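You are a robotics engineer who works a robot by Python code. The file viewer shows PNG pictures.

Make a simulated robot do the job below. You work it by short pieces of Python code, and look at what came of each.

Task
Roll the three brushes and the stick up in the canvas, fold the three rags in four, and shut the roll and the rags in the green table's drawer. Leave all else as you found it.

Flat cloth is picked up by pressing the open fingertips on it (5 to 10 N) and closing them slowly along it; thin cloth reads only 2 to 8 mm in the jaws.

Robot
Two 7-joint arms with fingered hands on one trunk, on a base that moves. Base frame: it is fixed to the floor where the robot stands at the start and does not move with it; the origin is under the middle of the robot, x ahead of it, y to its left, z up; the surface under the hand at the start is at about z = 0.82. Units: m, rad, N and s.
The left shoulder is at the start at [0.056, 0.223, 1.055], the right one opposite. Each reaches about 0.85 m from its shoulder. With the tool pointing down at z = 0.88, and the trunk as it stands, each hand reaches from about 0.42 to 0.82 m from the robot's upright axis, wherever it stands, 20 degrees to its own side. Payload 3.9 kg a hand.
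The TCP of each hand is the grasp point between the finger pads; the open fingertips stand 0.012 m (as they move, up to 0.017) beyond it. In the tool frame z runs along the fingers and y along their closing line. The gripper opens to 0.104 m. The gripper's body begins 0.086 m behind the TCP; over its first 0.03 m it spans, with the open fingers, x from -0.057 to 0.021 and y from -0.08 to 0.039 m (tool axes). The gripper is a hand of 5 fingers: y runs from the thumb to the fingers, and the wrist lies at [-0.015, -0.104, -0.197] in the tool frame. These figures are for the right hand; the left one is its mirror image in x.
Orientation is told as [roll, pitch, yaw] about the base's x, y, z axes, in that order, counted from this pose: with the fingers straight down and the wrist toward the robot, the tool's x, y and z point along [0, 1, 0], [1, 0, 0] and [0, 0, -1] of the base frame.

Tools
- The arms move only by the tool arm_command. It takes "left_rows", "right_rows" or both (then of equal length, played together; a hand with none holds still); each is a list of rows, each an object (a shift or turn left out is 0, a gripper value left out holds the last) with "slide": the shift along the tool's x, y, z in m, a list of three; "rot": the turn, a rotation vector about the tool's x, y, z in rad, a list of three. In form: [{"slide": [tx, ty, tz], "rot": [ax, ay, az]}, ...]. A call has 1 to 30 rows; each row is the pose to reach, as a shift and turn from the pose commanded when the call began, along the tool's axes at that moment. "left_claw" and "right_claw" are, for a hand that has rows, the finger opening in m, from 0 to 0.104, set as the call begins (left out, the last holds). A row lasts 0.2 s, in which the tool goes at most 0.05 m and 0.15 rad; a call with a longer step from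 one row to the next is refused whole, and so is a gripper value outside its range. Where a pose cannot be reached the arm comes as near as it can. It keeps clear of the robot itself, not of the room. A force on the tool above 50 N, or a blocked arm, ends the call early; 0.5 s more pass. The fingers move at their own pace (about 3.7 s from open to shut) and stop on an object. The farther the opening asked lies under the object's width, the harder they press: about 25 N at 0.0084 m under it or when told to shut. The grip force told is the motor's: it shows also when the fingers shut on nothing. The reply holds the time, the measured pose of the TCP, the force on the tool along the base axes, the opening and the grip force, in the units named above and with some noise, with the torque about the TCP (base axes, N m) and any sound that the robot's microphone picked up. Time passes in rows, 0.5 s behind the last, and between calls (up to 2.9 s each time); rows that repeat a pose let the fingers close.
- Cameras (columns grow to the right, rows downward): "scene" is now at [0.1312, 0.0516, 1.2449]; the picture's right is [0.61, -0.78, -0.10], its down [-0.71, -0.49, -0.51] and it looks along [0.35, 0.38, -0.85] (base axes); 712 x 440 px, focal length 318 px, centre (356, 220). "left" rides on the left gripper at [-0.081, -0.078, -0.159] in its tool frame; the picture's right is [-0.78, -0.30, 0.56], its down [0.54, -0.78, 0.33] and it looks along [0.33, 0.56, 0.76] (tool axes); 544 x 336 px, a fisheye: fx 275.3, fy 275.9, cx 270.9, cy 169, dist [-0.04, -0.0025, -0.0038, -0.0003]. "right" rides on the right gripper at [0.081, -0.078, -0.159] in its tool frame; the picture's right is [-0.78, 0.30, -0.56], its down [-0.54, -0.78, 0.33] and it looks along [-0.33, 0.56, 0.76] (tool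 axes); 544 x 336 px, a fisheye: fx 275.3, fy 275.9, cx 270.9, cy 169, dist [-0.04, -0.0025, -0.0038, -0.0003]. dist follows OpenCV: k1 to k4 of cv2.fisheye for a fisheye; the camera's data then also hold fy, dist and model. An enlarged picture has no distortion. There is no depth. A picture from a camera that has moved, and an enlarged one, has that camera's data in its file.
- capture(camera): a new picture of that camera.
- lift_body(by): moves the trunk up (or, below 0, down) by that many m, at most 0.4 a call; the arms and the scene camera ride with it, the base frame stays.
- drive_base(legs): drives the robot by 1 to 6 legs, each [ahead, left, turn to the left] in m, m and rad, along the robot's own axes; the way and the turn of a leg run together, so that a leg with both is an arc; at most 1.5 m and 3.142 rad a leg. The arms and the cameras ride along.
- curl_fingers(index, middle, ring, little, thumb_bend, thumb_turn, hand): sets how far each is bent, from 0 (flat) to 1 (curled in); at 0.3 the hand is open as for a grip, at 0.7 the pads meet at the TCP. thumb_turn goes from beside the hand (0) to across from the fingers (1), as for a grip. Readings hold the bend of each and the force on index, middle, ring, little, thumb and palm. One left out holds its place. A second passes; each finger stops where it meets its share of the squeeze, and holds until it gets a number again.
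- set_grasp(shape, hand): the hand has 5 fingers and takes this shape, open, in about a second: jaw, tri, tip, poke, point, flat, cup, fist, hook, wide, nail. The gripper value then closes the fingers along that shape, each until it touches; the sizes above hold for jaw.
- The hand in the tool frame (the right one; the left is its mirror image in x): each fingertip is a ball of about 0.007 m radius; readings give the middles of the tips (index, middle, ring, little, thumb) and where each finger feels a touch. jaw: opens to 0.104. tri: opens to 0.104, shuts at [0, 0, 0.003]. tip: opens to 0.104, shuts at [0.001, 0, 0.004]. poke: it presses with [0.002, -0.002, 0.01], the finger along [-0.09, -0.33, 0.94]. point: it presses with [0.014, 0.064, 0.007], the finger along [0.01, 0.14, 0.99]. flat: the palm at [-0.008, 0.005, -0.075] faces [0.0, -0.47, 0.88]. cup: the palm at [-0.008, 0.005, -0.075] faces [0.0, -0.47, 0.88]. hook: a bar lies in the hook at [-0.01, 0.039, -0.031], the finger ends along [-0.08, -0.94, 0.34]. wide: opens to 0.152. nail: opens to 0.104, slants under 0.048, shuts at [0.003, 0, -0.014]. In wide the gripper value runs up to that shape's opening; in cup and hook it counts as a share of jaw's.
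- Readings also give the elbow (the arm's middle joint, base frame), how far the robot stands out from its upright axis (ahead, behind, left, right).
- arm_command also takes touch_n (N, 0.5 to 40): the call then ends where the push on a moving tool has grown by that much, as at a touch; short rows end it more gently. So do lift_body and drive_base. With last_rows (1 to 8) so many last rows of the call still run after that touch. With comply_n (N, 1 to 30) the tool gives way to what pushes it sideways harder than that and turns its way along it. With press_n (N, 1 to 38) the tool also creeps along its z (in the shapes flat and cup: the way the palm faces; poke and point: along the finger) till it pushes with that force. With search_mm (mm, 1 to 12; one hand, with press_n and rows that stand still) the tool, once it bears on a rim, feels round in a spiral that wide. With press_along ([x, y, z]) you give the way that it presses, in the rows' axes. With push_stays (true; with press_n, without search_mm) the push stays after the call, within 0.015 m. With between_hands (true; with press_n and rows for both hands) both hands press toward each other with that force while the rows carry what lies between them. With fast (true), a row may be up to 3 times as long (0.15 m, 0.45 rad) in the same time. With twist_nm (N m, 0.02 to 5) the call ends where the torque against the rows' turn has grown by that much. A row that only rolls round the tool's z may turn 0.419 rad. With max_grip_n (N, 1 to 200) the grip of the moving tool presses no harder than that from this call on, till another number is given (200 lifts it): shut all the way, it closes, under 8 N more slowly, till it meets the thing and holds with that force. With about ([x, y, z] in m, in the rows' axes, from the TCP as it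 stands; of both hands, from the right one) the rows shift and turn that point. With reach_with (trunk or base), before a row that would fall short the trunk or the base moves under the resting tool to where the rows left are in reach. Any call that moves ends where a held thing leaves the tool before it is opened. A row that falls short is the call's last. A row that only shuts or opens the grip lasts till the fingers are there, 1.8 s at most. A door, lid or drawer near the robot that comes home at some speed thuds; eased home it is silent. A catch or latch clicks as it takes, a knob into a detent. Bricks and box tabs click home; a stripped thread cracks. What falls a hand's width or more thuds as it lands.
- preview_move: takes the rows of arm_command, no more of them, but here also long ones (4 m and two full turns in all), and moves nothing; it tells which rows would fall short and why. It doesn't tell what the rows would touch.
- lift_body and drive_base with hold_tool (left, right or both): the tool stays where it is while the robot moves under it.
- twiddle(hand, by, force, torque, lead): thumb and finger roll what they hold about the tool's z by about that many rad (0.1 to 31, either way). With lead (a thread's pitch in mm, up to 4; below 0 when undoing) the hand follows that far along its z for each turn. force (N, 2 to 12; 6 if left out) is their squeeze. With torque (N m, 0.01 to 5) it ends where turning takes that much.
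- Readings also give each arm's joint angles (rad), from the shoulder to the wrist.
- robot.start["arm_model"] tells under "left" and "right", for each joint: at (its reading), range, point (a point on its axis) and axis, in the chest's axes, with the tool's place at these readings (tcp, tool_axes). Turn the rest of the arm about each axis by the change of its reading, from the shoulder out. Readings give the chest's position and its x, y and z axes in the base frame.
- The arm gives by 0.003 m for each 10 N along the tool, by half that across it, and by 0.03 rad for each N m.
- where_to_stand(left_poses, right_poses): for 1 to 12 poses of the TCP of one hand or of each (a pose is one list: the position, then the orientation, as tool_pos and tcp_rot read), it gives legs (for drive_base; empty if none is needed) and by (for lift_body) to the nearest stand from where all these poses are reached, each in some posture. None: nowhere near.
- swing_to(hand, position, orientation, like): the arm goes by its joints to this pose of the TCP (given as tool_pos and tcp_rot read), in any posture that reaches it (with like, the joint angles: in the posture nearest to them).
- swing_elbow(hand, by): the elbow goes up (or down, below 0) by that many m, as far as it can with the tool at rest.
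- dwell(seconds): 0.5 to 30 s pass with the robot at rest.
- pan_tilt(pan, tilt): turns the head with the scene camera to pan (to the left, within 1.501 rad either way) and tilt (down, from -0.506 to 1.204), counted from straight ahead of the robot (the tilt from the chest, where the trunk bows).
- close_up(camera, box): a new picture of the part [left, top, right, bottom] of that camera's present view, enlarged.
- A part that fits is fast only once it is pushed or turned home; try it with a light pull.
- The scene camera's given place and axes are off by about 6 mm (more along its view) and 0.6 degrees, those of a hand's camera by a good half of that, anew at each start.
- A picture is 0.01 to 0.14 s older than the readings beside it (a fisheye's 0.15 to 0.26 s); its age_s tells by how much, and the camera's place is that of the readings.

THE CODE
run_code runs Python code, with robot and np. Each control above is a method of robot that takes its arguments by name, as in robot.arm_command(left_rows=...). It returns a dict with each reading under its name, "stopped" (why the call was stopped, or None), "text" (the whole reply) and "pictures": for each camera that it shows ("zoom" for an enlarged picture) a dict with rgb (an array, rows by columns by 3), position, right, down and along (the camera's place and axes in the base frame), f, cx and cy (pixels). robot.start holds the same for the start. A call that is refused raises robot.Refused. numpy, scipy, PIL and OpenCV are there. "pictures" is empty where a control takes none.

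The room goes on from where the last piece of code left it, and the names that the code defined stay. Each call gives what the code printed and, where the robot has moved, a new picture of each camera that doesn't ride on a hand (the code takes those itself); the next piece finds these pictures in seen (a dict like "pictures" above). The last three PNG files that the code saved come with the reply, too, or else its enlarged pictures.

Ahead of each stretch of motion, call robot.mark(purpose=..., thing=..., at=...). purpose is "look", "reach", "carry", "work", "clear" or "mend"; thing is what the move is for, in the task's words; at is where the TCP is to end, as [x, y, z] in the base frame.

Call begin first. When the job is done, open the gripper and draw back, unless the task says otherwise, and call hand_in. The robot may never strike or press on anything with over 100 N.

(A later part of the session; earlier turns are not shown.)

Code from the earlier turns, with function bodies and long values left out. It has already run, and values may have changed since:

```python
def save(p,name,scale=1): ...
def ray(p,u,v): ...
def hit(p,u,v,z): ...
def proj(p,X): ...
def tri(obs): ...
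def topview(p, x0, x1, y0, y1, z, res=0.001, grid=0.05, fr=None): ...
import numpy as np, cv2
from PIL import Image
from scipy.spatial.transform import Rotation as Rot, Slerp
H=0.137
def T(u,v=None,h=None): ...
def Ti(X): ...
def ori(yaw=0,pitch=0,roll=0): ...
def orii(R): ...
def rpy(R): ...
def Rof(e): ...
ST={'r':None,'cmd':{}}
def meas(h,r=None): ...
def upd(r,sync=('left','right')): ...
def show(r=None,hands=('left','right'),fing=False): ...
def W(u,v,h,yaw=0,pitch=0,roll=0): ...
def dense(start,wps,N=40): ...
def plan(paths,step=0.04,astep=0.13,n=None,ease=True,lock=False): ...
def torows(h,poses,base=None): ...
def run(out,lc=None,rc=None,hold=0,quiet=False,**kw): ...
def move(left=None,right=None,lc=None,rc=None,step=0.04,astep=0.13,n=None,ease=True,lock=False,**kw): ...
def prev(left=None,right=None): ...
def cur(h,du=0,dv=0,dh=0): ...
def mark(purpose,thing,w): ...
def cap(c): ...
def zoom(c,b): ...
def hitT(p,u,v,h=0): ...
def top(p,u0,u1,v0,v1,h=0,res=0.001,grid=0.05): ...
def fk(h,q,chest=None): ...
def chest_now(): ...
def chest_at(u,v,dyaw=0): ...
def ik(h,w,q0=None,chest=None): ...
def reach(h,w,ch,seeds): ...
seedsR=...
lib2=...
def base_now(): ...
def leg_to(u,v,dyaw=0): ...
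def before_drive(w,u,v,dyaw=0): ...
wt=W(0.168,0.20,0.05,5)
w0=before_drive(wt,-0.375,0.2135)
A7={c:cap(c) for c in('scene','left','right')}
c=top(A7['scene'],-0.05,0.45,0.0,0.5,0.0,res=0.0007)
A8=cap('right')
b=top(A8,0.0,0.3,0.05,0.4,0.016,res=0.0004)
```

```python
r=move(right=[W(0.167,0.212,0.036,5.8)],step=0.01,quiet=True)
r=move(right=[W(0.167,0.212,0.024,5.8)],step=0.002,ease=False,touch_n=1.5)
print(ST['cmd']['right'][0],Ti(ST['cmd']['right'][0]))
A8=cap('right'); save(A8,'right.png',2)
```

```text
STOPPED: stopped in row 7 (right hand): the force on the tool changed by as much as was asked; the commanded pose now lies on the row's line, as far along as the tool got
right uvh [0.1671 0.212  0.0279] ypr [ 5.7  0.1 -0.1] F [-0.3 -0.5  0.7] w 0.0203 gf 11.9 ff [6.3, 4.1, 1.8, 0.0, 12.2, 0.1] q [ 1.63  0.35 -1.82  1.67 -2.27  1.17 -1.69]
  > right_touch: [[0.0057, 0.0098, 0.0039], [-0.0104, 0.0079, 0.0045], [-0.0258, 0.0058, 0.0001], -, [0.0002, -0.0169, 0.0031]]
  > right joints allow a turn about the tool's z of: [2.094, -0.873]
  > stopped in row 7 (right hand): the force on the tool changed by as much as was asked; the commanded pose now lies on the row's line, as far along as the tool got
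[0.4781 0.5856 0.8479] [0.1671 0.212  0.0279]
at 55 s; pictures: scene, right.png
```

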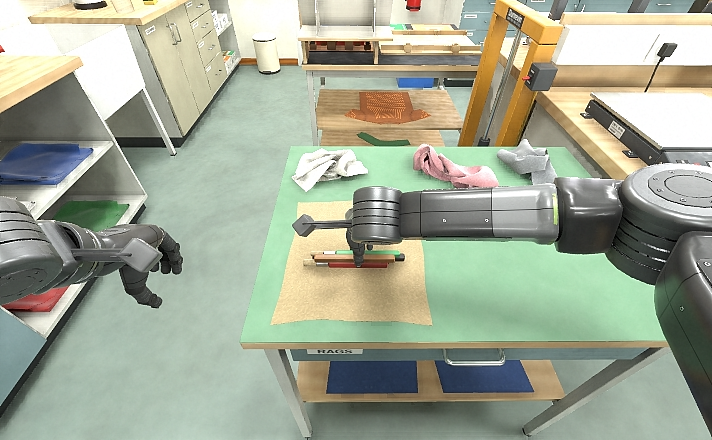

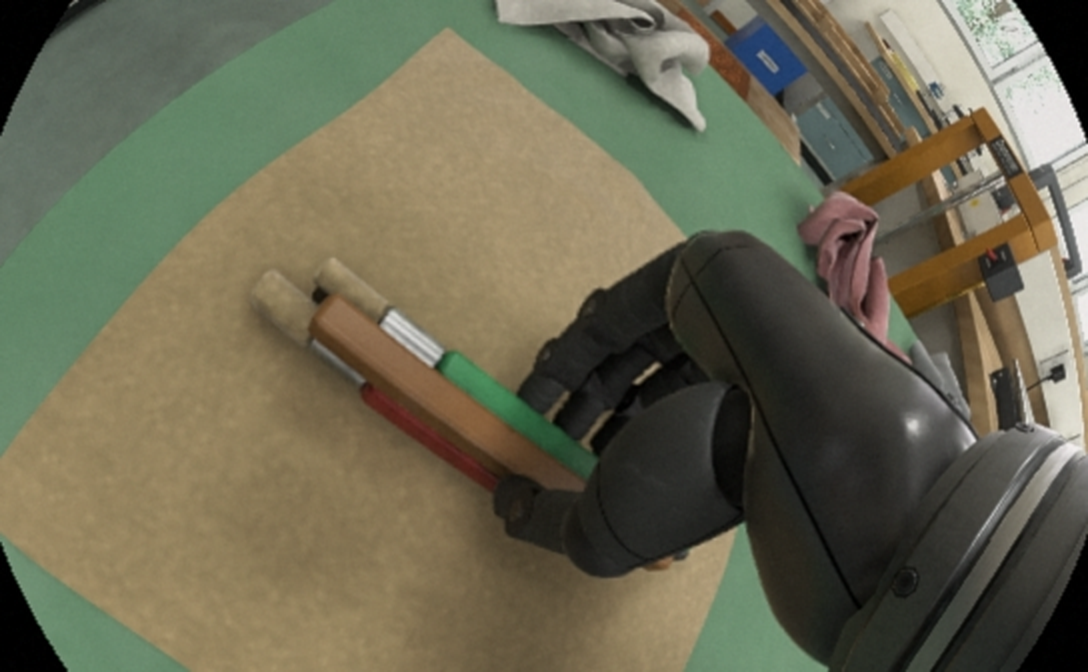

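```python
mark('clear','stick and green brush',cur('right',0,0,0.035))
r=move(right=[cur('right')],rc=0.034,n=1,hold=2,quiet=True)
wl=W(0.072,0.311,0.03,0,0,-7); wr=W(0.072,0.116,0.03,0,0,7)
mark('reach','near edge of the canvas',wr)
r=move(right=[cur('right',0,0,0.03),W(0.12,0.15,0.062,2,0,4),wr],left=[W(0.06,0.38,0.08,0,0,-5),wl],lc=0.034,step=0.03)
A9={c:cap(c) for c in('scene','left','right')}
a=top(A9['left'],-0.02,0.25,0.03,0.4,0.001,res=0.0005)
b=top(A9['right'],-0.02,0.25,0.03,0.4,0.001,res=0.0005)
Image.fromarray(np.vstack([a,b])).save('a.png'); save(A9['right'],'right.png',2)
show(fing=True)
```

```text
left uvh [0.0717 0.3106 0.0304] ypr [-0.1  0.  -6.7] F [ 0.5 -0.1  0. ] w 0.0346 gf 0.0 ff [0.1, 0.0, 0.0, 0.0, 0.0, 0.1] q [ 0.74  0.52 -0.85  2.17  0.41 -1.68  1.06]
right uvh [0.0728 0.1152 0.0295] ypr [ 0.2 -0.3  7.4] F [-0.2 -0.2 -0.3] w 0.0322 gf 0.1 ff [0.1, 0.0, 0.0, 0.1, 0.1, 0.1] q [ 1.6   0.77 -1.83  2.18 -2.45  1.22 -1.46]
  > left joints allow a turn about the tool's z of: [4.189, -0.524]
  > right joints allow a turn about the tool's z of: [5.061, -0.873]
left uvh [0.0717 0.3106 0.0304] ypr [-0.1  0.  -6.7] F [ 0.5 -0.1  0. ] w 0.0346 gf 0.0 ff [0.1, 0.0, 0.0, 0.0, 0.0, 0.1] q [ 0.74  0.52 -0.85  2.17  0.41 -1.68  1.06]
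  tips [[0.0962, 0.3046, 0.0269], [0.0962, 0.3207, 0.0256], [0.0972, 0.3383, 0.0274], [0.0974, 0.3546, 0.0363], [0.0466, 0.3108, 0.0277]] bend [0.57, 0.57, 0.57, 0.57, 0.57, 1.0]
right uvh [0.0728 0.1152 0.0295] ypr [ 0.2 -0.3  7.4] F [-0.2 -0.2 -0.3] w 0.0322 gf 0.1 ff [0.1, 0.0, 0.0, 0.1, 0.1, 0.1] q [ 1.6   0.77 -1.83  2.18 -2.45  1.22 -1.46]
  tips [[0.0964, 0.1212, 0.0252], [0.097, 0.1045, 0.0245], [0.098, 0.0887, 0.0261], [0.0993, 0.0717, 0.0362], [0.0476, 0.1169, 0.0269]] bend [0.56, 0.57, 0.57, 0.57, 0.57, 1.0]
  > left joints allow a turn about the tool's z of: [4.189, -0.524]
  > right joints allow a turn about the tool's z of: [5.061, -0.873]
at 61 s; pictures: scene, a.png, right.png
```

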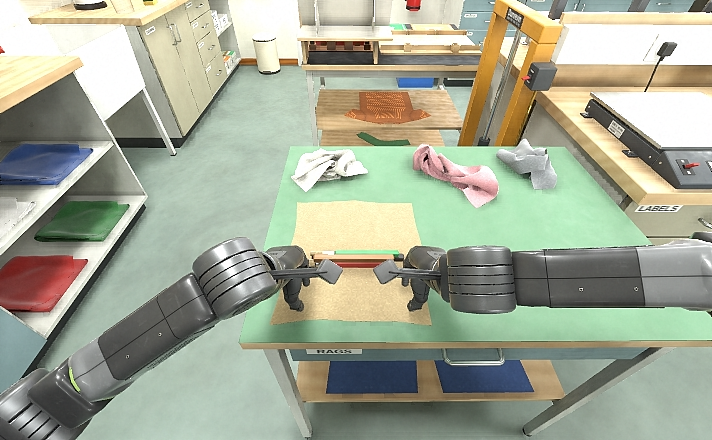

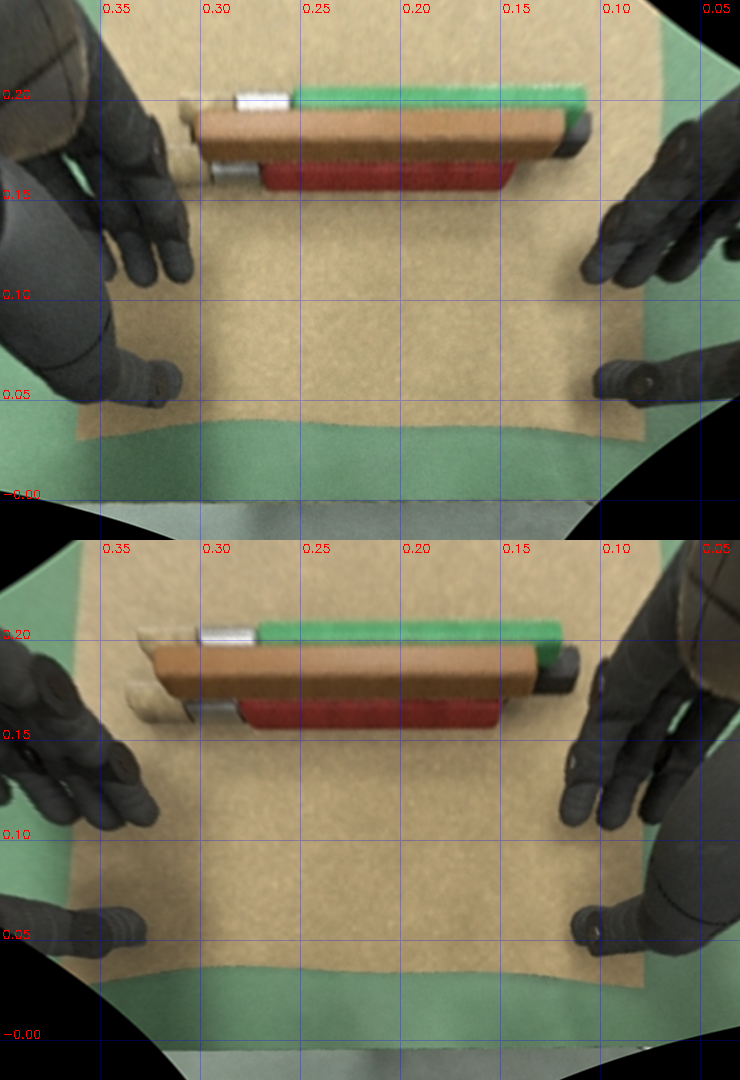

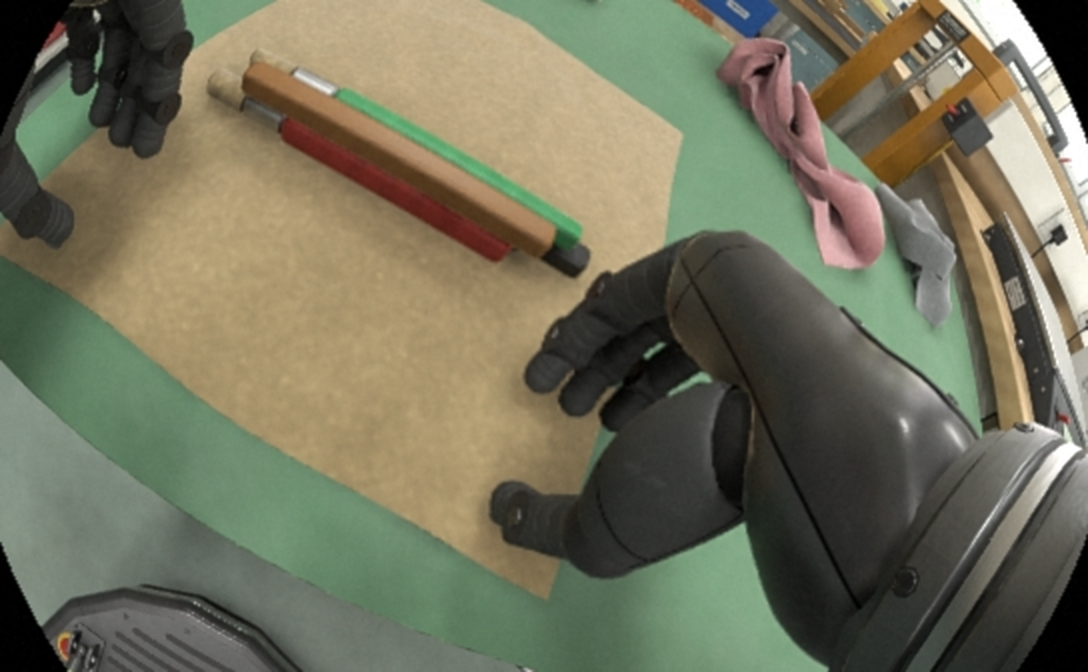

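```python
r=move(left=[W(0.067,0.312,0.0135,0,0,-7)],right=[W(0.067,0.126,0.0135,0,0,7)],step=0.01)
mark('work','pinch the canvas edge',W(0.083,0.126,0.013))
r=move(left=[cur('left')],right=[cur('right')],n=1,hold=2,press_n=6)
r=move(left=[cur('left',0.016)],right=[cur('right',0.016)],n=6,ease=False,hold=3,lc=0,rc=0,press_n=6,max_grip_n=20)
show(fing=True)
A10={c:cap(c) for c in('left','right')}
save(A10['left'],'left.png',2); save(A10['right'],'right.png',2)
```

```text
left uvh [0.0675 0.3125 0.0134] ypr [-0.1  0.  -7.2] F [0.2 0.1 0.8] w 0.0346 gf 0.1 ff [0.0, 0.6, 0.0, 0.0, 0.0, 0.2] q [ 0.7   0.55 -0.86  2.17  0.38 -1.63  1.07]
right uvh [0.0667 0.1261 0.0138] ypr [ 0.2 -0.2  6.9] F [ 0.1 -0.5 -0.1] w 0.0322 gf 0.0 ff [0.1, 0.0, 0.1, 0.1, 0.0, 0.0] q [ 1.56  0.72 -1.84  2.18 -2.5   1.24 -1.42]
  > left_touch: [-, [0.0147, 0.0215, 0.0121], -, -, -]
  > left joints allow a turn about the tool's z of: [4.189, -0.524]
  > right joints allow a turn about the tool's z of: [5.061, -0.873]
left uvh [0.068  0.3123 0.0126] ypr [ 0.1 -0.4 -7.2] F [0.9 0.9 6.4] w 0.0351 gf 0.1 ff [0.0, 4.5, 0.0, 0.0, 0.0, 0.1] q [ 0.7   0.54 -0.86  2.17  0.37 -1.62  1.07]
right uvh [0.0674 0.1268 0.0126] ypr [ 0.2 -0.3  6.9] F [-0.1  0.3  5.2] w 0.0333 gf 0.0 ff [0.0, 0.5, 0.0, 0.0, 0.0, 0.0] q [ 1.55  0.72 -1.84  2.17 -2.5   1.24 -1.42]
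  > left_touch: [-, [0.0151, 0.0207, 0.0112], -, -, -]
  > right_touch: [-, [-0.0157, 0.0211, 0.0115], -, -, -]
  > left joints allow a turn about the tool's z of: [4.189, -0.524]
  > right joints allow a turn about the tool's z of: [5.061, -0.873]
left uvh [0.0831 0.3116 0.0127] ypr [-0.1 -0.1 -7.4] F [ 0.8 -1.   5.3] w 0.0 gf 19.6 ff [0.1, 0.1, 0.1, 0.0, 0.1, 0.1] q [ 0.72  0.53 -0.85  2.11  0.39 -1.6   1.04]
right uvh [0.0823 0.1271 0.0124] ypr [ 0.2 -0.1  7. ] F [-1.4  0.7  4.1] w 0.0 gf 20.2 ff [0.0, 0.5, 0.0, 0.1, 0.0, 0.0] q [ 1.56  0.71 -1.83  2.12 -2.48  1.21 -1.46]
  > right_touch: [-, [-0.0143, 0.0003, 0.0112], -, -, -]
  > left joints allow a turn about the tool's z of: [4.014, -0.524]
  > right joints allow a turn about the tool's z of: [5.236, -0.873]
left uvh [0.0831 0.3116 0.0127] ypr [-0.1 -0.1 -7.4] F [ 0.8 -1.   5.3] w 0.0 gf 19.6 ff [0.1, 0.1, 0.1, 0.0, 0.1, 0.1] q [ 0.72  0.53 -0.85  2.11  0.39 -1.6   1.04]
  tips [[0.0875, 0.3046, 0.0088], [0.084, 0.3232, 0.0087], [0.082, 0.3393, 0.0095], [0.085, 0.3555, 0.0198], [0.0777, 0.31, 0.0093]] bend [0.67, 0.72, 0.72, 0.72, 0.7, 1.0]
right uvh [0.0823 0.1271 0.0124] ypr [ 0.2 -0.1  7. ] F [-1.4  0.7  4.1] w 0.0 gf 20.2 ff [0.0, 0.5, 0.0, 0.1, 0.0, 0.0] q [ 1.56  0.71 -1.83  2.12 -2.48  1.21 -1.46]
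  tips [[0.0841, 0.1344, 0.0095], [0.0838, 0.1174, 0.0079], [0.0826, 0.0999, 0.0088], [0.0844, 0.0835, 0.019], [0.0741, 0.1268, 0.0094]] bend [0.7, 0.71, 0.72, 0.72, 0.7, 1.0]
  > right_touch: [-, [-0.0143, 0.0003, 0.0112], -, -, -]
  > left joints allow a turn about the tool's z of: [4.014, -0.524]
  > right joints allow a turn about the tool's z of: [5.236, -0.873]
at 67 s; pictures: scene, left.png, right.png
```

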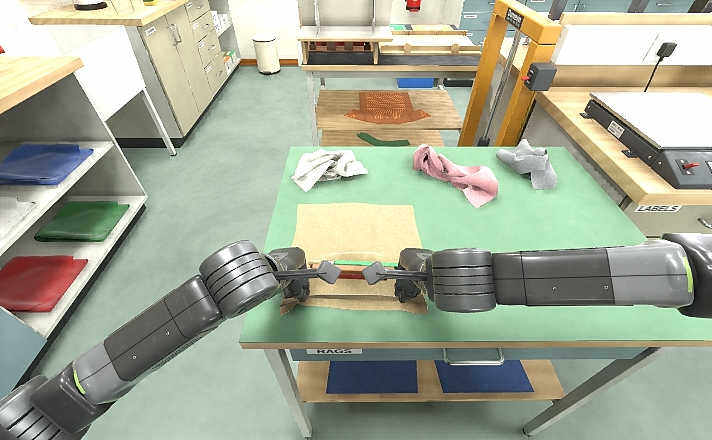

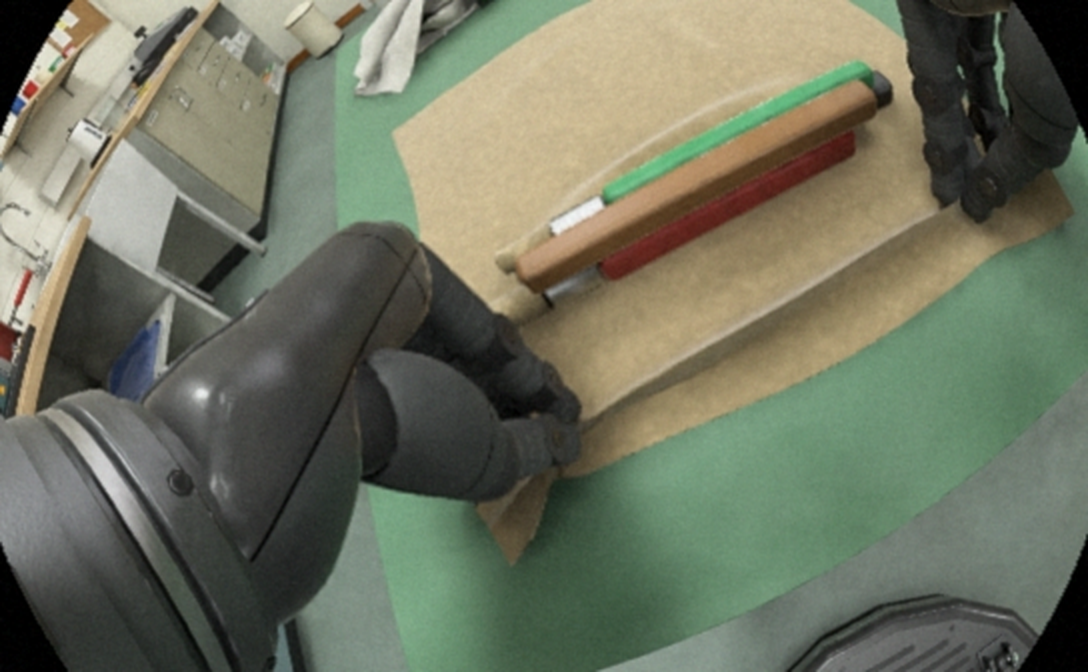

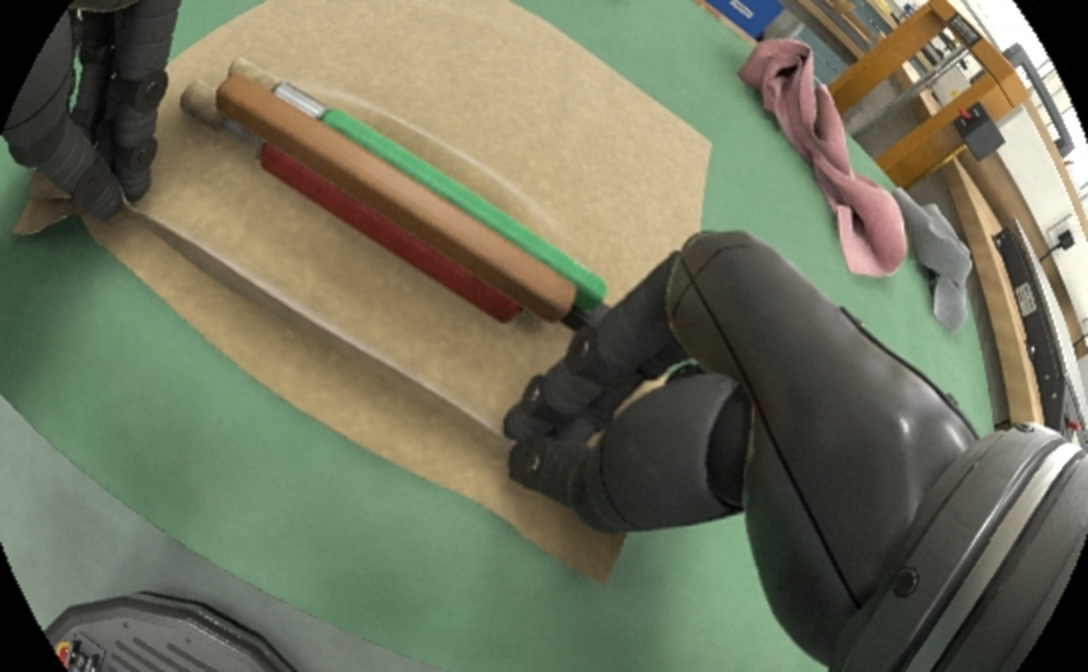

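```python
za=zoom('left',[220,150,350,290]); zb_=zoom('right',[210,170,340,300])
save(za,'za.png'); save(zb_,'zb.png')
a=top(A10['left'],-0.02,0.4,0.03,0.4,0.001,res=0.0007)
b=top(A10['right'],-0.02,0.4,0.03,0.4,0.001,res=0.0007)
Image.fromarray(np.hstack([a,b])).save('a.png')
```

```text
at 71 s; pictures: za.png, zb.png, a.png
```

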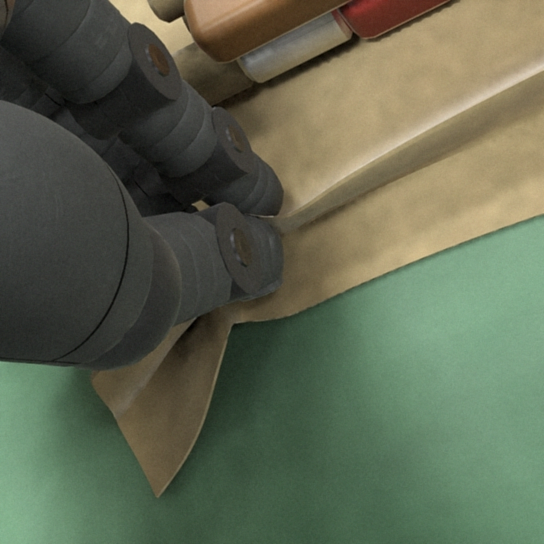

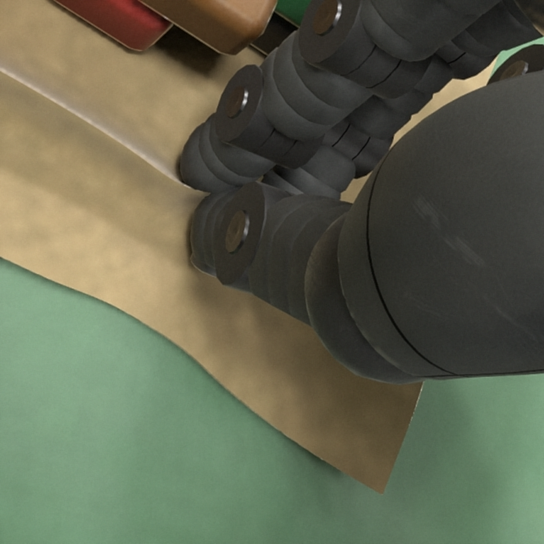

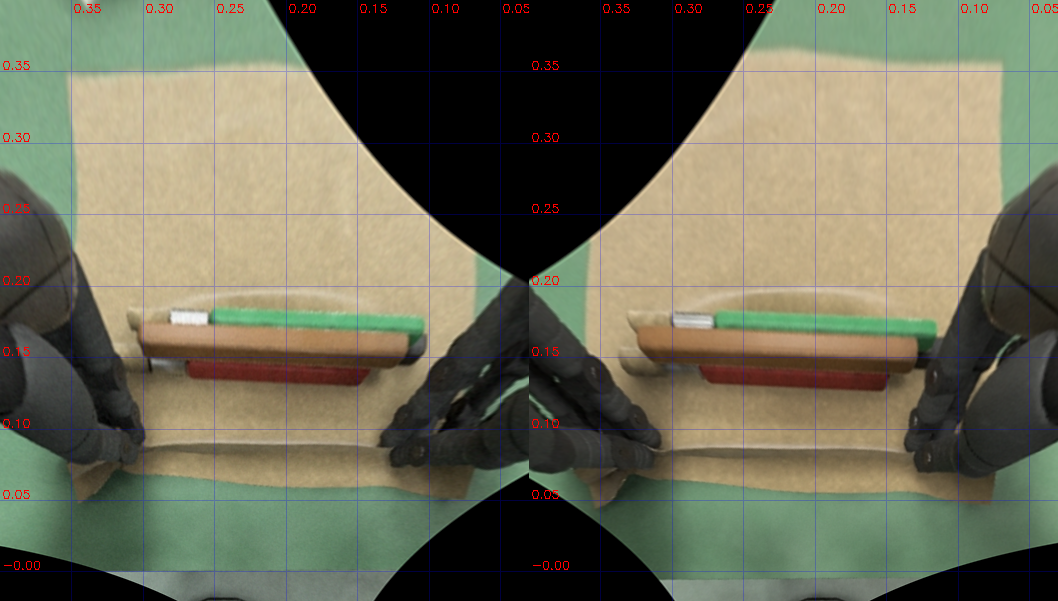

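```python
mark('work','fold the canvas edge over the brushes',W(0.11,0.127,0.048))
r=move(left=[W(0.088,0.312,0.028,0,0,-7),W(0.106,0.312,0.046,0,5,-7)],right=[W(0.088,0.127,0.028,0,0,7),W(0.106,0.127,0.046,0,5,7)],step=0.008)
A11={c:cap(c) for c in('left','right')}
save(A11['left'],'left.png',2); save(A11['right'],'right.png',2)
save(zoom('scene',[250,180,460,340]),'z.png')
```

```text
left uvh [0.106  0.3115 0.045 ] ypr [ 0.1  5.1 -6.9] F [-0.1 -0.6  0. ] w 0.0 gf 9.1 ff [0.1, 0.0, 0.0, 0.0, 0.0, 0.0] q [ 0.84  0.47 -0.79  2.    0.55 -1.71  0.99]
right uvh [0.1061 0.1262 0.0438] ypr [-0.2  5.2  7. ] F [-0.5  0.6 -0.3] w 0.0 gf 20.2 ff [0.1, 0.0, 0.0, 0.1, 0.0, 0.0] q [ 1.64  0.69 -1.77  2.01 -2.22  1.19 -1.61]
  > left joints allow a turn about the tool's z of: [3.84, -1.92]
  > right joints allow a turn about the tool's z of: [5.236, -0.873]
at 76 s; pictures: scene, left.png, right.png, z.png
```

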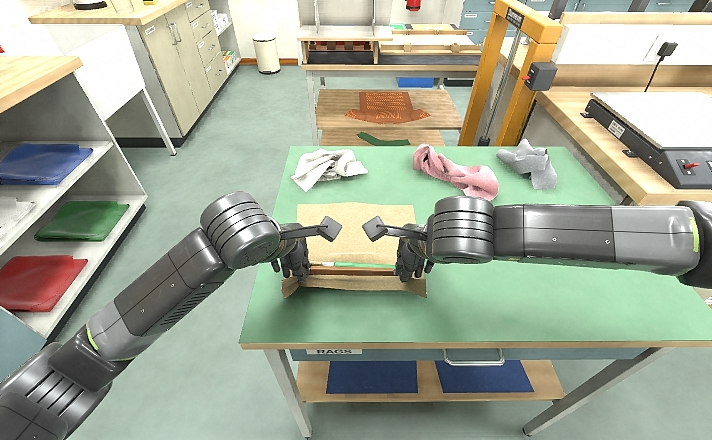

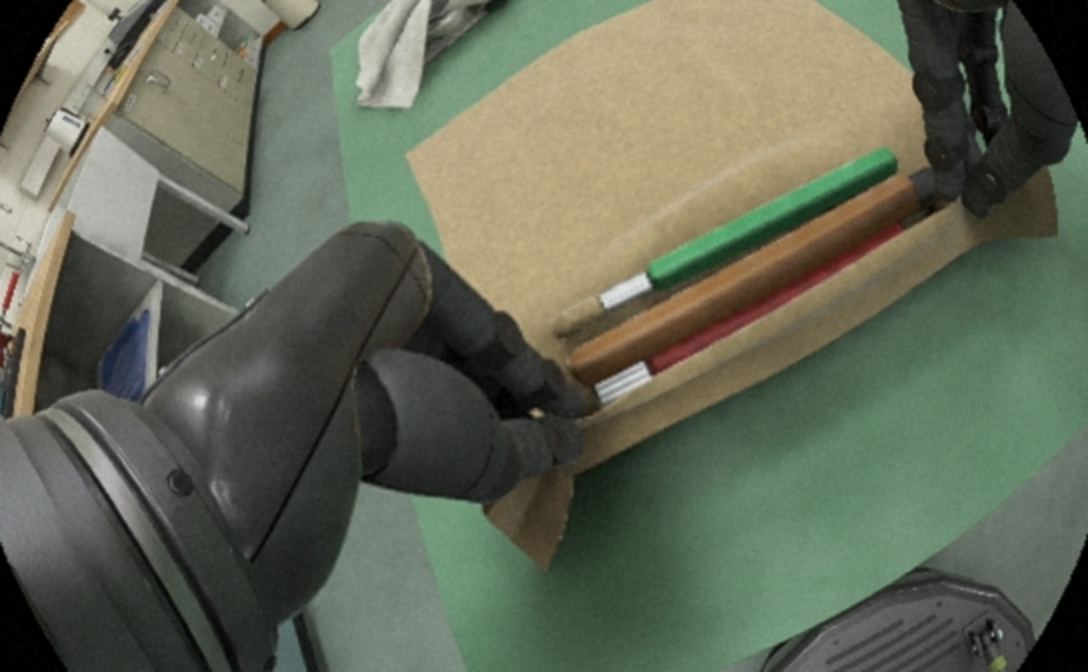

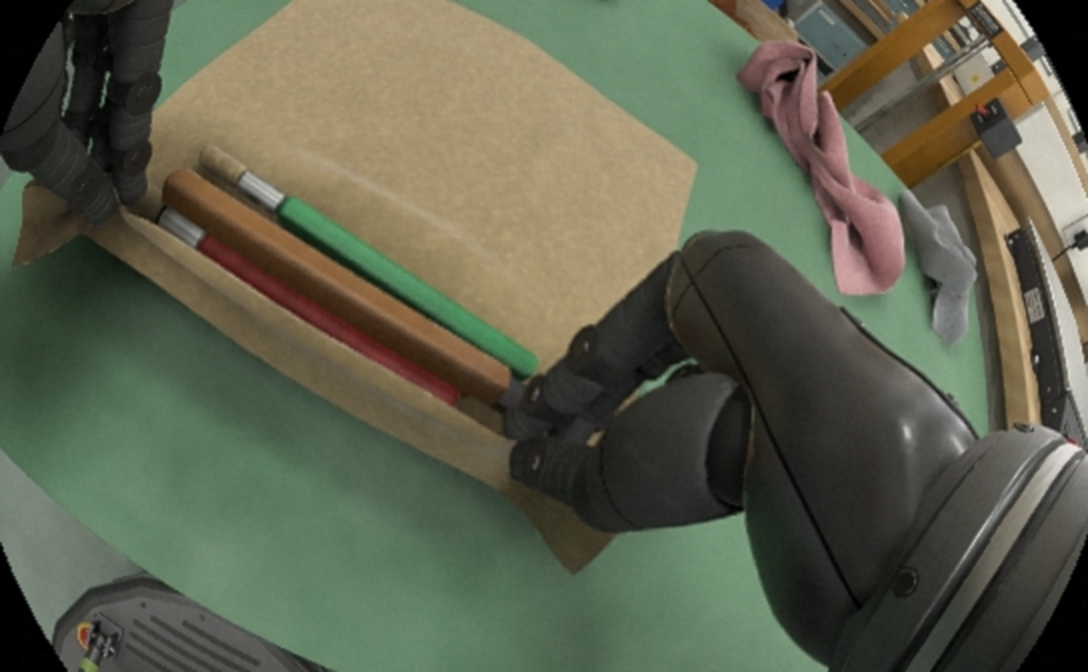

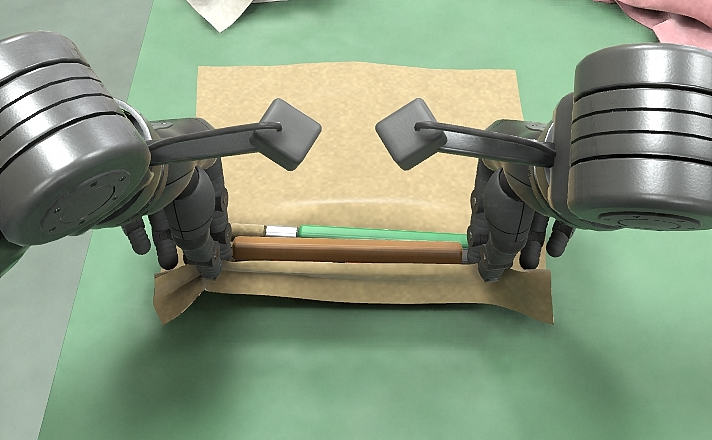

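```python
a=top(A11['left'],0.02,0.4,0.03,0.4,0.01,res=0.0006)
b=top(A11['right'],0.02,0.4,0.03,0.4,0.01,res=0.0006)
Image.fromarray(np.hstack([a,b])).save('a.png')
def triT(obs):
    X,e=tri(obs); return Ti(X),e
l,rr=A11['left'],A11['right']
print('green ferrule/handle',triT([(l,651/2,276/2),(rr,282/2,205/2)]))
print('green end',triT([(l,890/2,158/2),(rr,531/2,366/2)]))
print('stick end L',triT([(l,578/2,361/2),(rr,172/2,180/2)]))
print('stick end R',triT([(l,912/2,186/2),(rr,503/2,380/2)]))
print('red ferrule',triT([(l,649/2,370/2),(rr,203/2,241/2)]))
print('corner L',triT([(l,546/2,570/2),(rr,13/2,265/2)]))
print('corner R',triT([(l,1058/2,236/2),(rr,575/2,574/2)]))
za=zoom('left',[250,50,530,260]); save(za,'za.png',2)
```

```text
green ferrule/handle (array([0.1474, 0.2534, 0.0292]), [0.0022, 0.0022])
green end (array([0.1481, 0.1293, 0.0127]), [0.0013, 0.0013])
stick end L (array([0.1212, 0.289 , 0.0511]), [0.0016, 0.0016])
stick end R (array([0.1226, 0.1444, 0.0375]), [0.0009, 0.0009])
red ferrule (array([0.1151, 0.271 , 0.0298]), [0.0006, 0.0006])
corner L (array([0.0596, 0.3244, 0.0558]), [0.0016, 0.0016])
corner R (array([0.0721, 0.0798, 0.0167]), [0.0012, 0.0012])
at 79 s; pictures: a.png, za.png
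```

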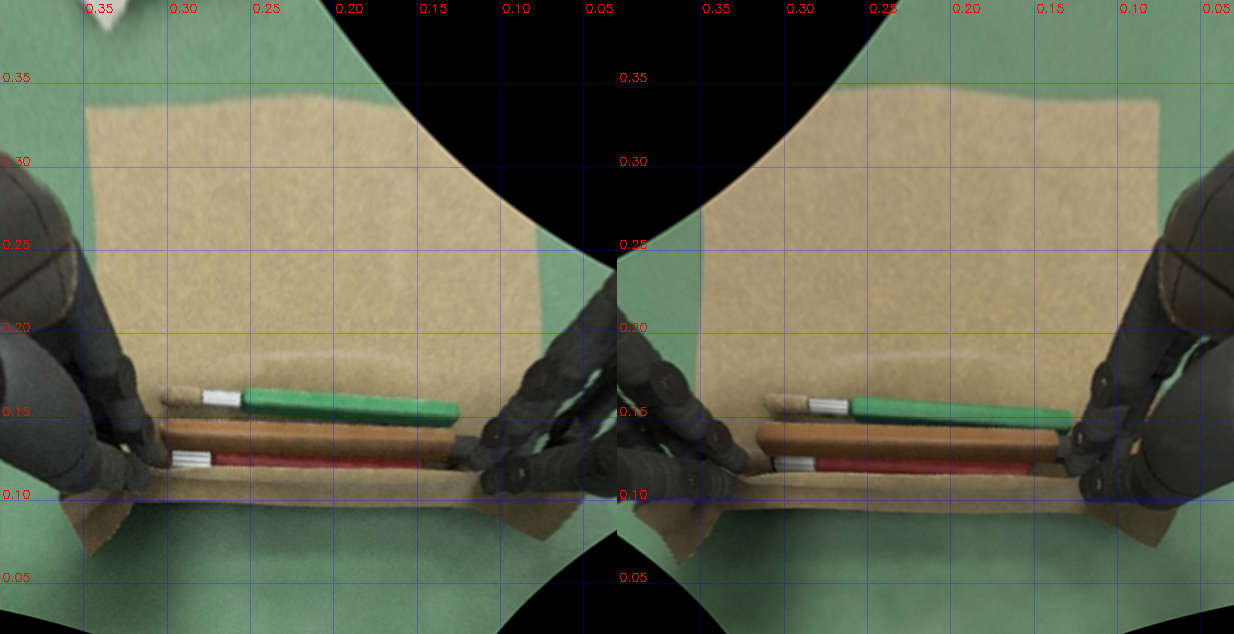

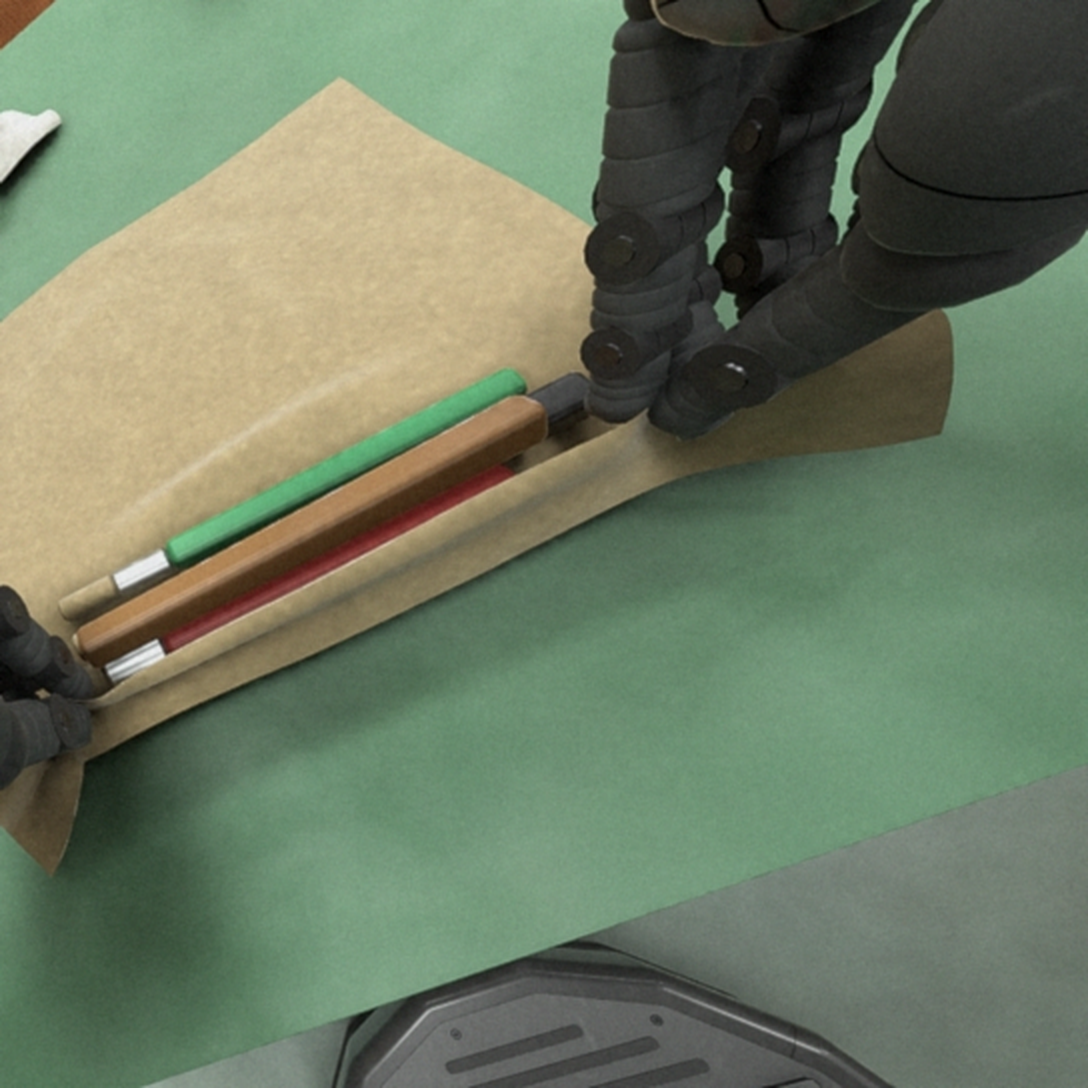

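```python
mark('work','fold the canvas edge over the brushes',W(0.175,0.127,0.05))
r=move(left=[W(0.125,0.313,0.054,0,8,-7),W(0.175,0.313,0.052,0,15,-7)],right=[W(0.125,0.126,0.054,0,8,7),W(0.175,0.126,0.052,0,15,7)],step=0.01)
A12={c:cap(c) for c in('left','right')}
save(A12['left'],'left.png',2); save(A12['right'],'right.png',2)
save(zoom('scene',[250,170,460,320]),'z.png',2)
```

```text
left uvh [0.1751 0.3135 0.0525] ypr [-0.2 14.8 -7. ] F [ 0.  -1.2  0.5] w 0.0 gf 9.2 ff [0.0, 0.0, 0.0, 0.1, 0.0, 0.0] q [ 1.02  0.35 -0.75  1.59  0.69 -1.7   0.81]
right uvh [0.1747 0.1265 0.0517] ypr [-0.1 14.9  6.7] F [-0.1  1.3 -0.2] w 0.0 gf 20.0 ff [0.1, 0.0, 0.0, 0.1, 0.0, 0.0] q [ 1.66  0.56 -1.72  1.59 -1.87  1.16 -1.97]
  > left joints allow a turn about the tool's z of: [2.094, -1.92]
  > right joints allow a turn about the tool's z of: [1.92, -0.698]
at 84 s; pictures: scene, left.png, right.png, z.png
```

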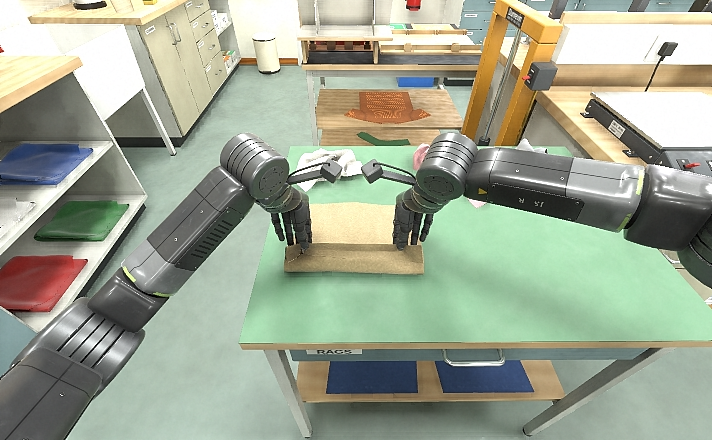

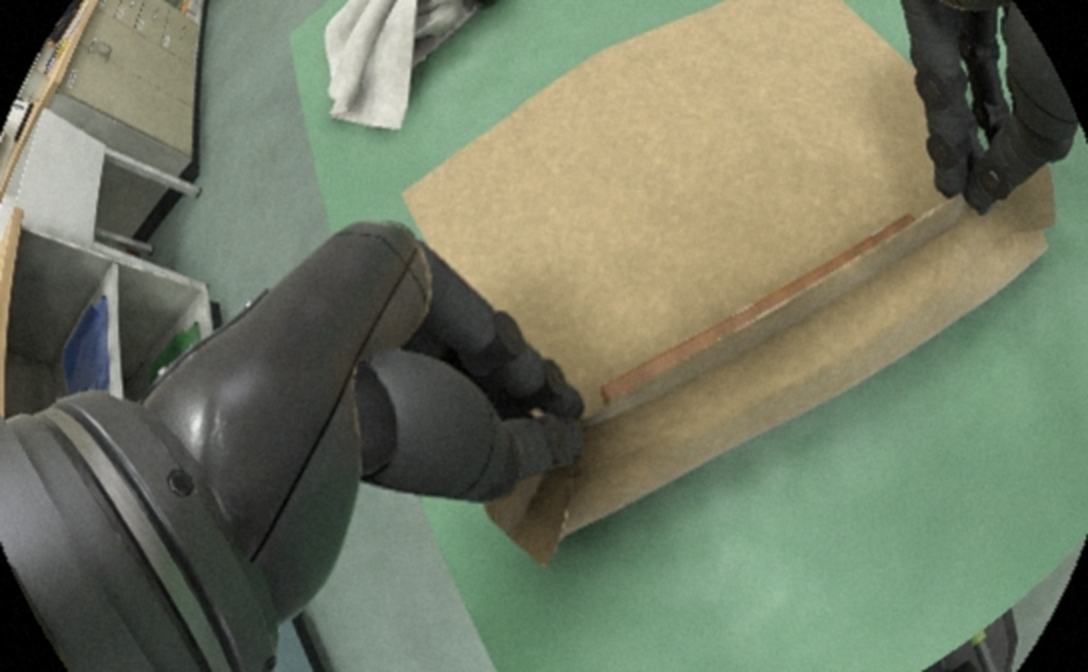

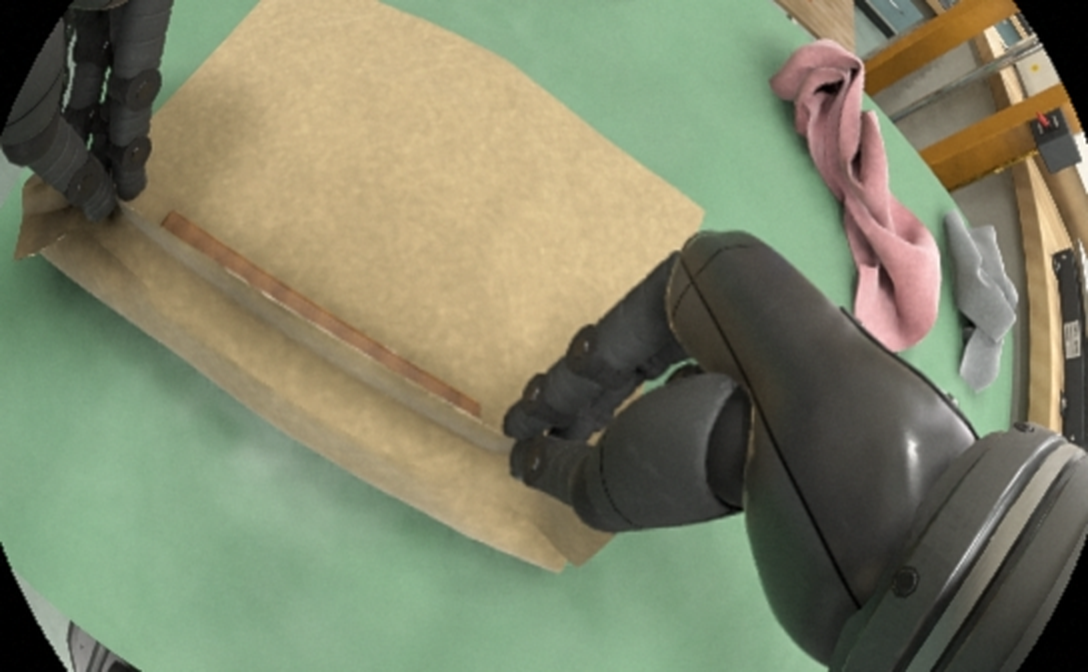

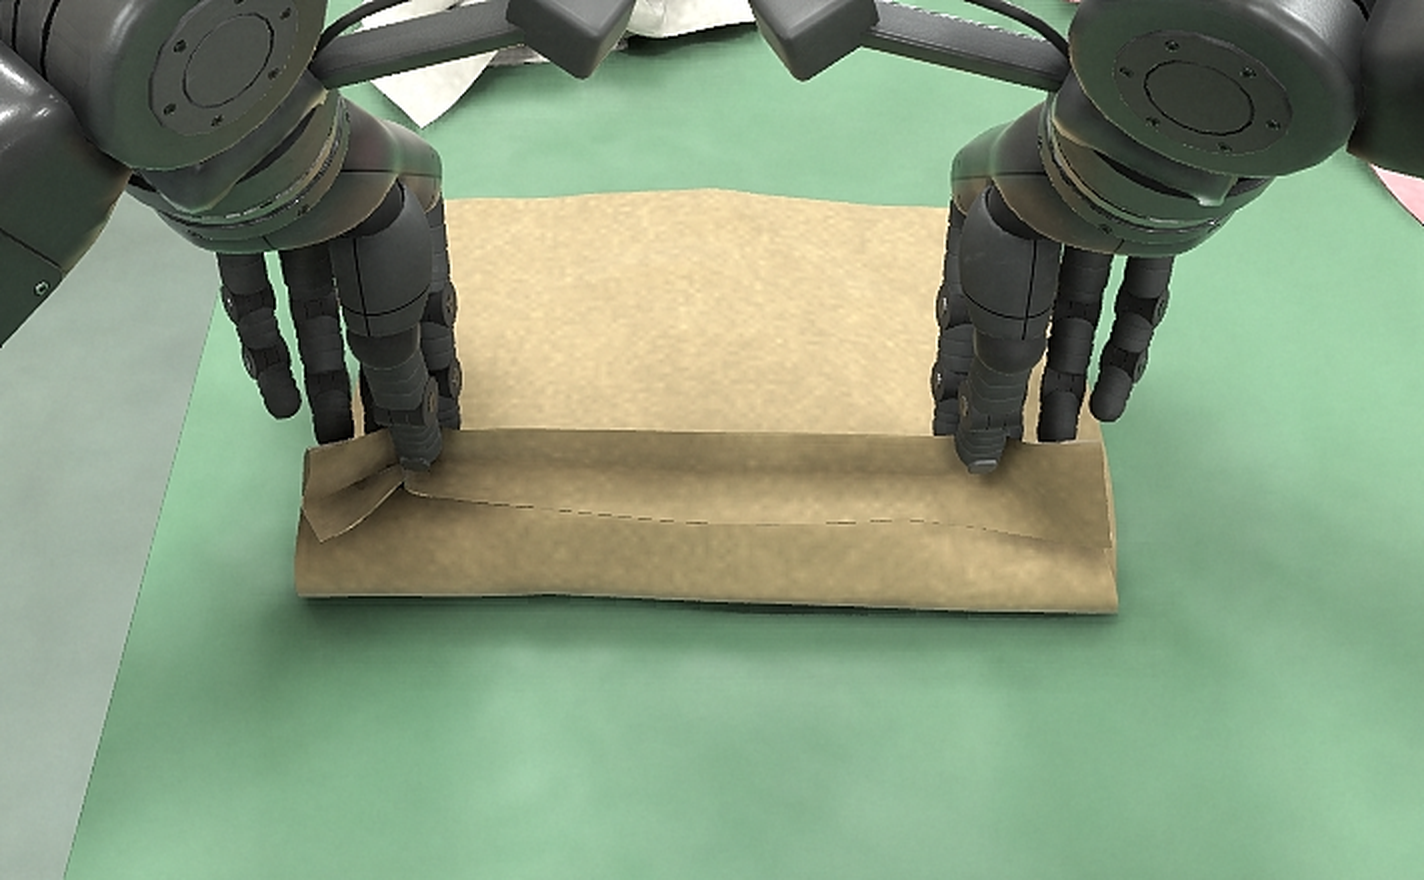

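```python
l,rr=A12['left'],A12['right']
a=top(l,0.08,0.4,0.03,0.4,0.01,res=0.0006)
b=top(rr,0.08,0.4,0.03,0.4,0.01,res=0.0006)
Image.fromarray(np.hstack([a,b])).save('a.png')
print('stick end L',triT([(l,603/2,388/2),(rr,174/2,210/2)]))
print('stick end R',triT([(l,906/2,214/2),(rr,481/2,407/2)]))
print('far corner L',triT([(l,403/2,193/2),(A11['left'],406/2,155/2)]),hitT(l,403/2,193/2),hitT(rr,704/2,214/2))
print('fold R',triT([(l,1047/2,245/2),(rr,560/2,573/2)]))
zs=zoom('scene',[250,170,460,320])
print('fold scene',hitT(zs,298/2,597/2,0.003),hitT(zs,1117/2,612/2,0.003), 'far edge',hitT(zs,710/2,189/2))
print(Ti(l['position']),Ti(rr['position']),Ti(zs['position']))
for h in('left','right'):
    p,R=meas(h); tips=p+np.array(ST['r'][h+'_fingertips'])@R.T
    print(h,Ti(tips[4]),proj(zs,tips[4])*2,proj(zs,tips[3])*2,proj(zs,tips[2])*2)
```

```text
stick end L (array([0.1847, 0.2915, 0.0335]), [0.0003, 0.0003])
stick end R (array([0.1859, 0.1402, 0.0103]), [0.0017, 0.0017])
far corner L (array([ 0.3499,  0.3534, -0.0022]), [0.0006, 0.0006]) [0.3478 0.3517 0.    ] [0.3483 0.0687 0.    ]
fold R (array([0.1353, 0.0759, 0.0114]), [0.0023, 0.0023])
fold scene [0.1479 0.3659 0.003 ] [0.1411 0.0832 0.003 ] far edge [0.3701 0.2235 0.    ]
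[0.1419 0.2525 0.2332] [0.1427 0.1889 0.2344] [-0.2492  0.221   0.5227]
left [0.169  0.312  0.0506] [446.335  459.9247] [312.3379 421.0883] [361.5459 451.8467]
right [0.1668 0.1257 0.0511] [999.546  462.9985] [1124.356   424.0795] [1074.2225  452.7231]
at 88 s; pictures: a.png
```

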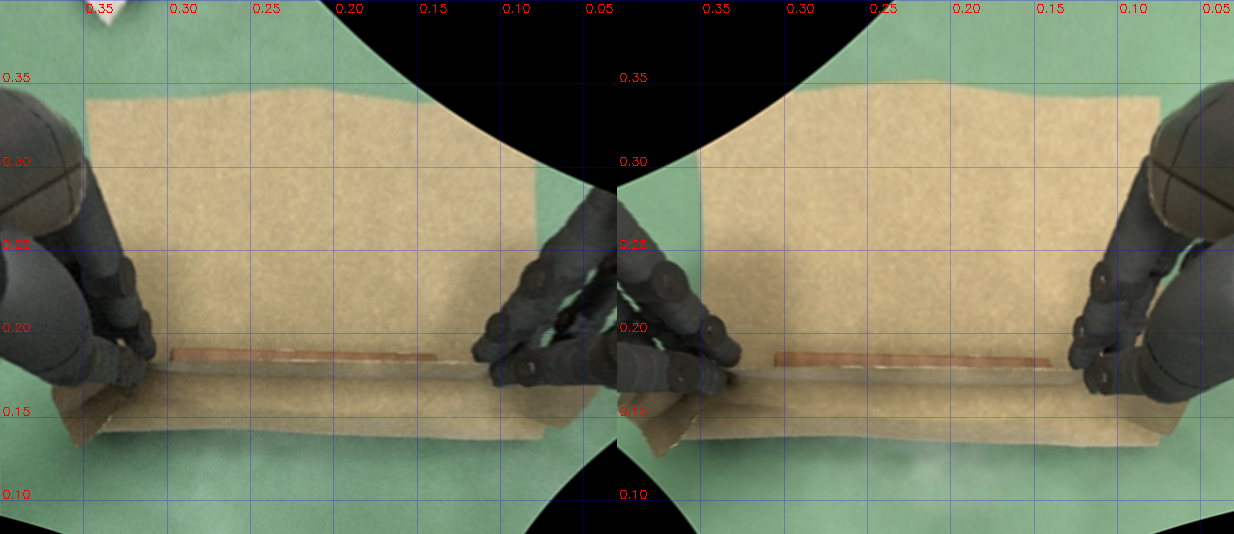

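```python
r=move(left=[W(0.198,0.311,0.040,0,32,-7)],right=[W(0.198,0.128,0.040,0,32,7)],step=0.01,astep=0.07)
if not r['stopped']:
    mark('clear','canvas',W(0.2,0.128,0.08))
    r=move(left=[cur('left')],right=[cur('right')],lc=0.03,rc=0.03,n=1,hold=2,quiet=True)
    r=move(left=[W(0.205,0.313,0.06,0,25,-7),W(0.19,0.315,0.08,0,5,-7)],right=[W(0.205,0.126,0.06,0,25,7),W(0.19,0.124,0.08,0,5,7)],lc=0.07,rc=0.07,step=0.015,astep=0.1)
A13={c:cap(c) for c in('left','right')}
save(A13['left'],'left.png',2); save(A13['right'],'right.png',2)
save(zoom('scene',[250,170,460,320]),'z.png',2)
```

```text
left uvh [0.1979 0.3109 0.0394] ypr [ 0.2 32.2 -7.1] F [0.3 0.2 0.3] w 0.0 gf 8.4 ff [0.0, 0.0, 0.0, 0.0, 0.1, 0.0] q [ 1.19  0.21 -0.79  1.1   0.86 -1.75  0.67]
right uvh [0.198  0.1282 0.0398] ypr [ 0.3 32.1  7.5] F [-0.4 -0.1  0.1] w 0.0 gf 20.0 ff [0.0, 0.0, 0.0, 0.1, 0.1, 0.1] q [ 1.6   0.36 -1.66  1.1  -1.55  1.32 -2.34]
  > left joints allow a turn about the tool's z of: [1.222, -1.047]
  > right joints allow a turn about the tool's z of: [1.047, -0.524]
left uvh [0.1901 0.3153 0.0802] ypr [ 0.1  5.1 -6.9] F [ 0.3 -0.5  0.2] w 0.0712 gf 0.0 ff [0.0, 0.0, 0.0, 0.0, 0.0, 0.0] q [ 1.04  0.4  -0.79  1.68  0.64 -1.62  0.86]
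right uvh [0.1898 0.1238 0.0803] ypr [-0.1  5.3  6.6] F [-0.2 -0.5 -0.1] w 0.0681 gf 0.0 ff [0.0, 0.0, 0.0, 0.0, 0.0, 0.0] q [ 1.72  0.59 -1.75  1.68 -2.02  1.11 -1.86]
  > left joints allow a turn about the tool's z of: [2.269, -2.094]
  > right joints allow a turn about the tool's z of: [2.094, -0.698]
at 96 s; pictures: scene, left.png, right.png, z.png
```

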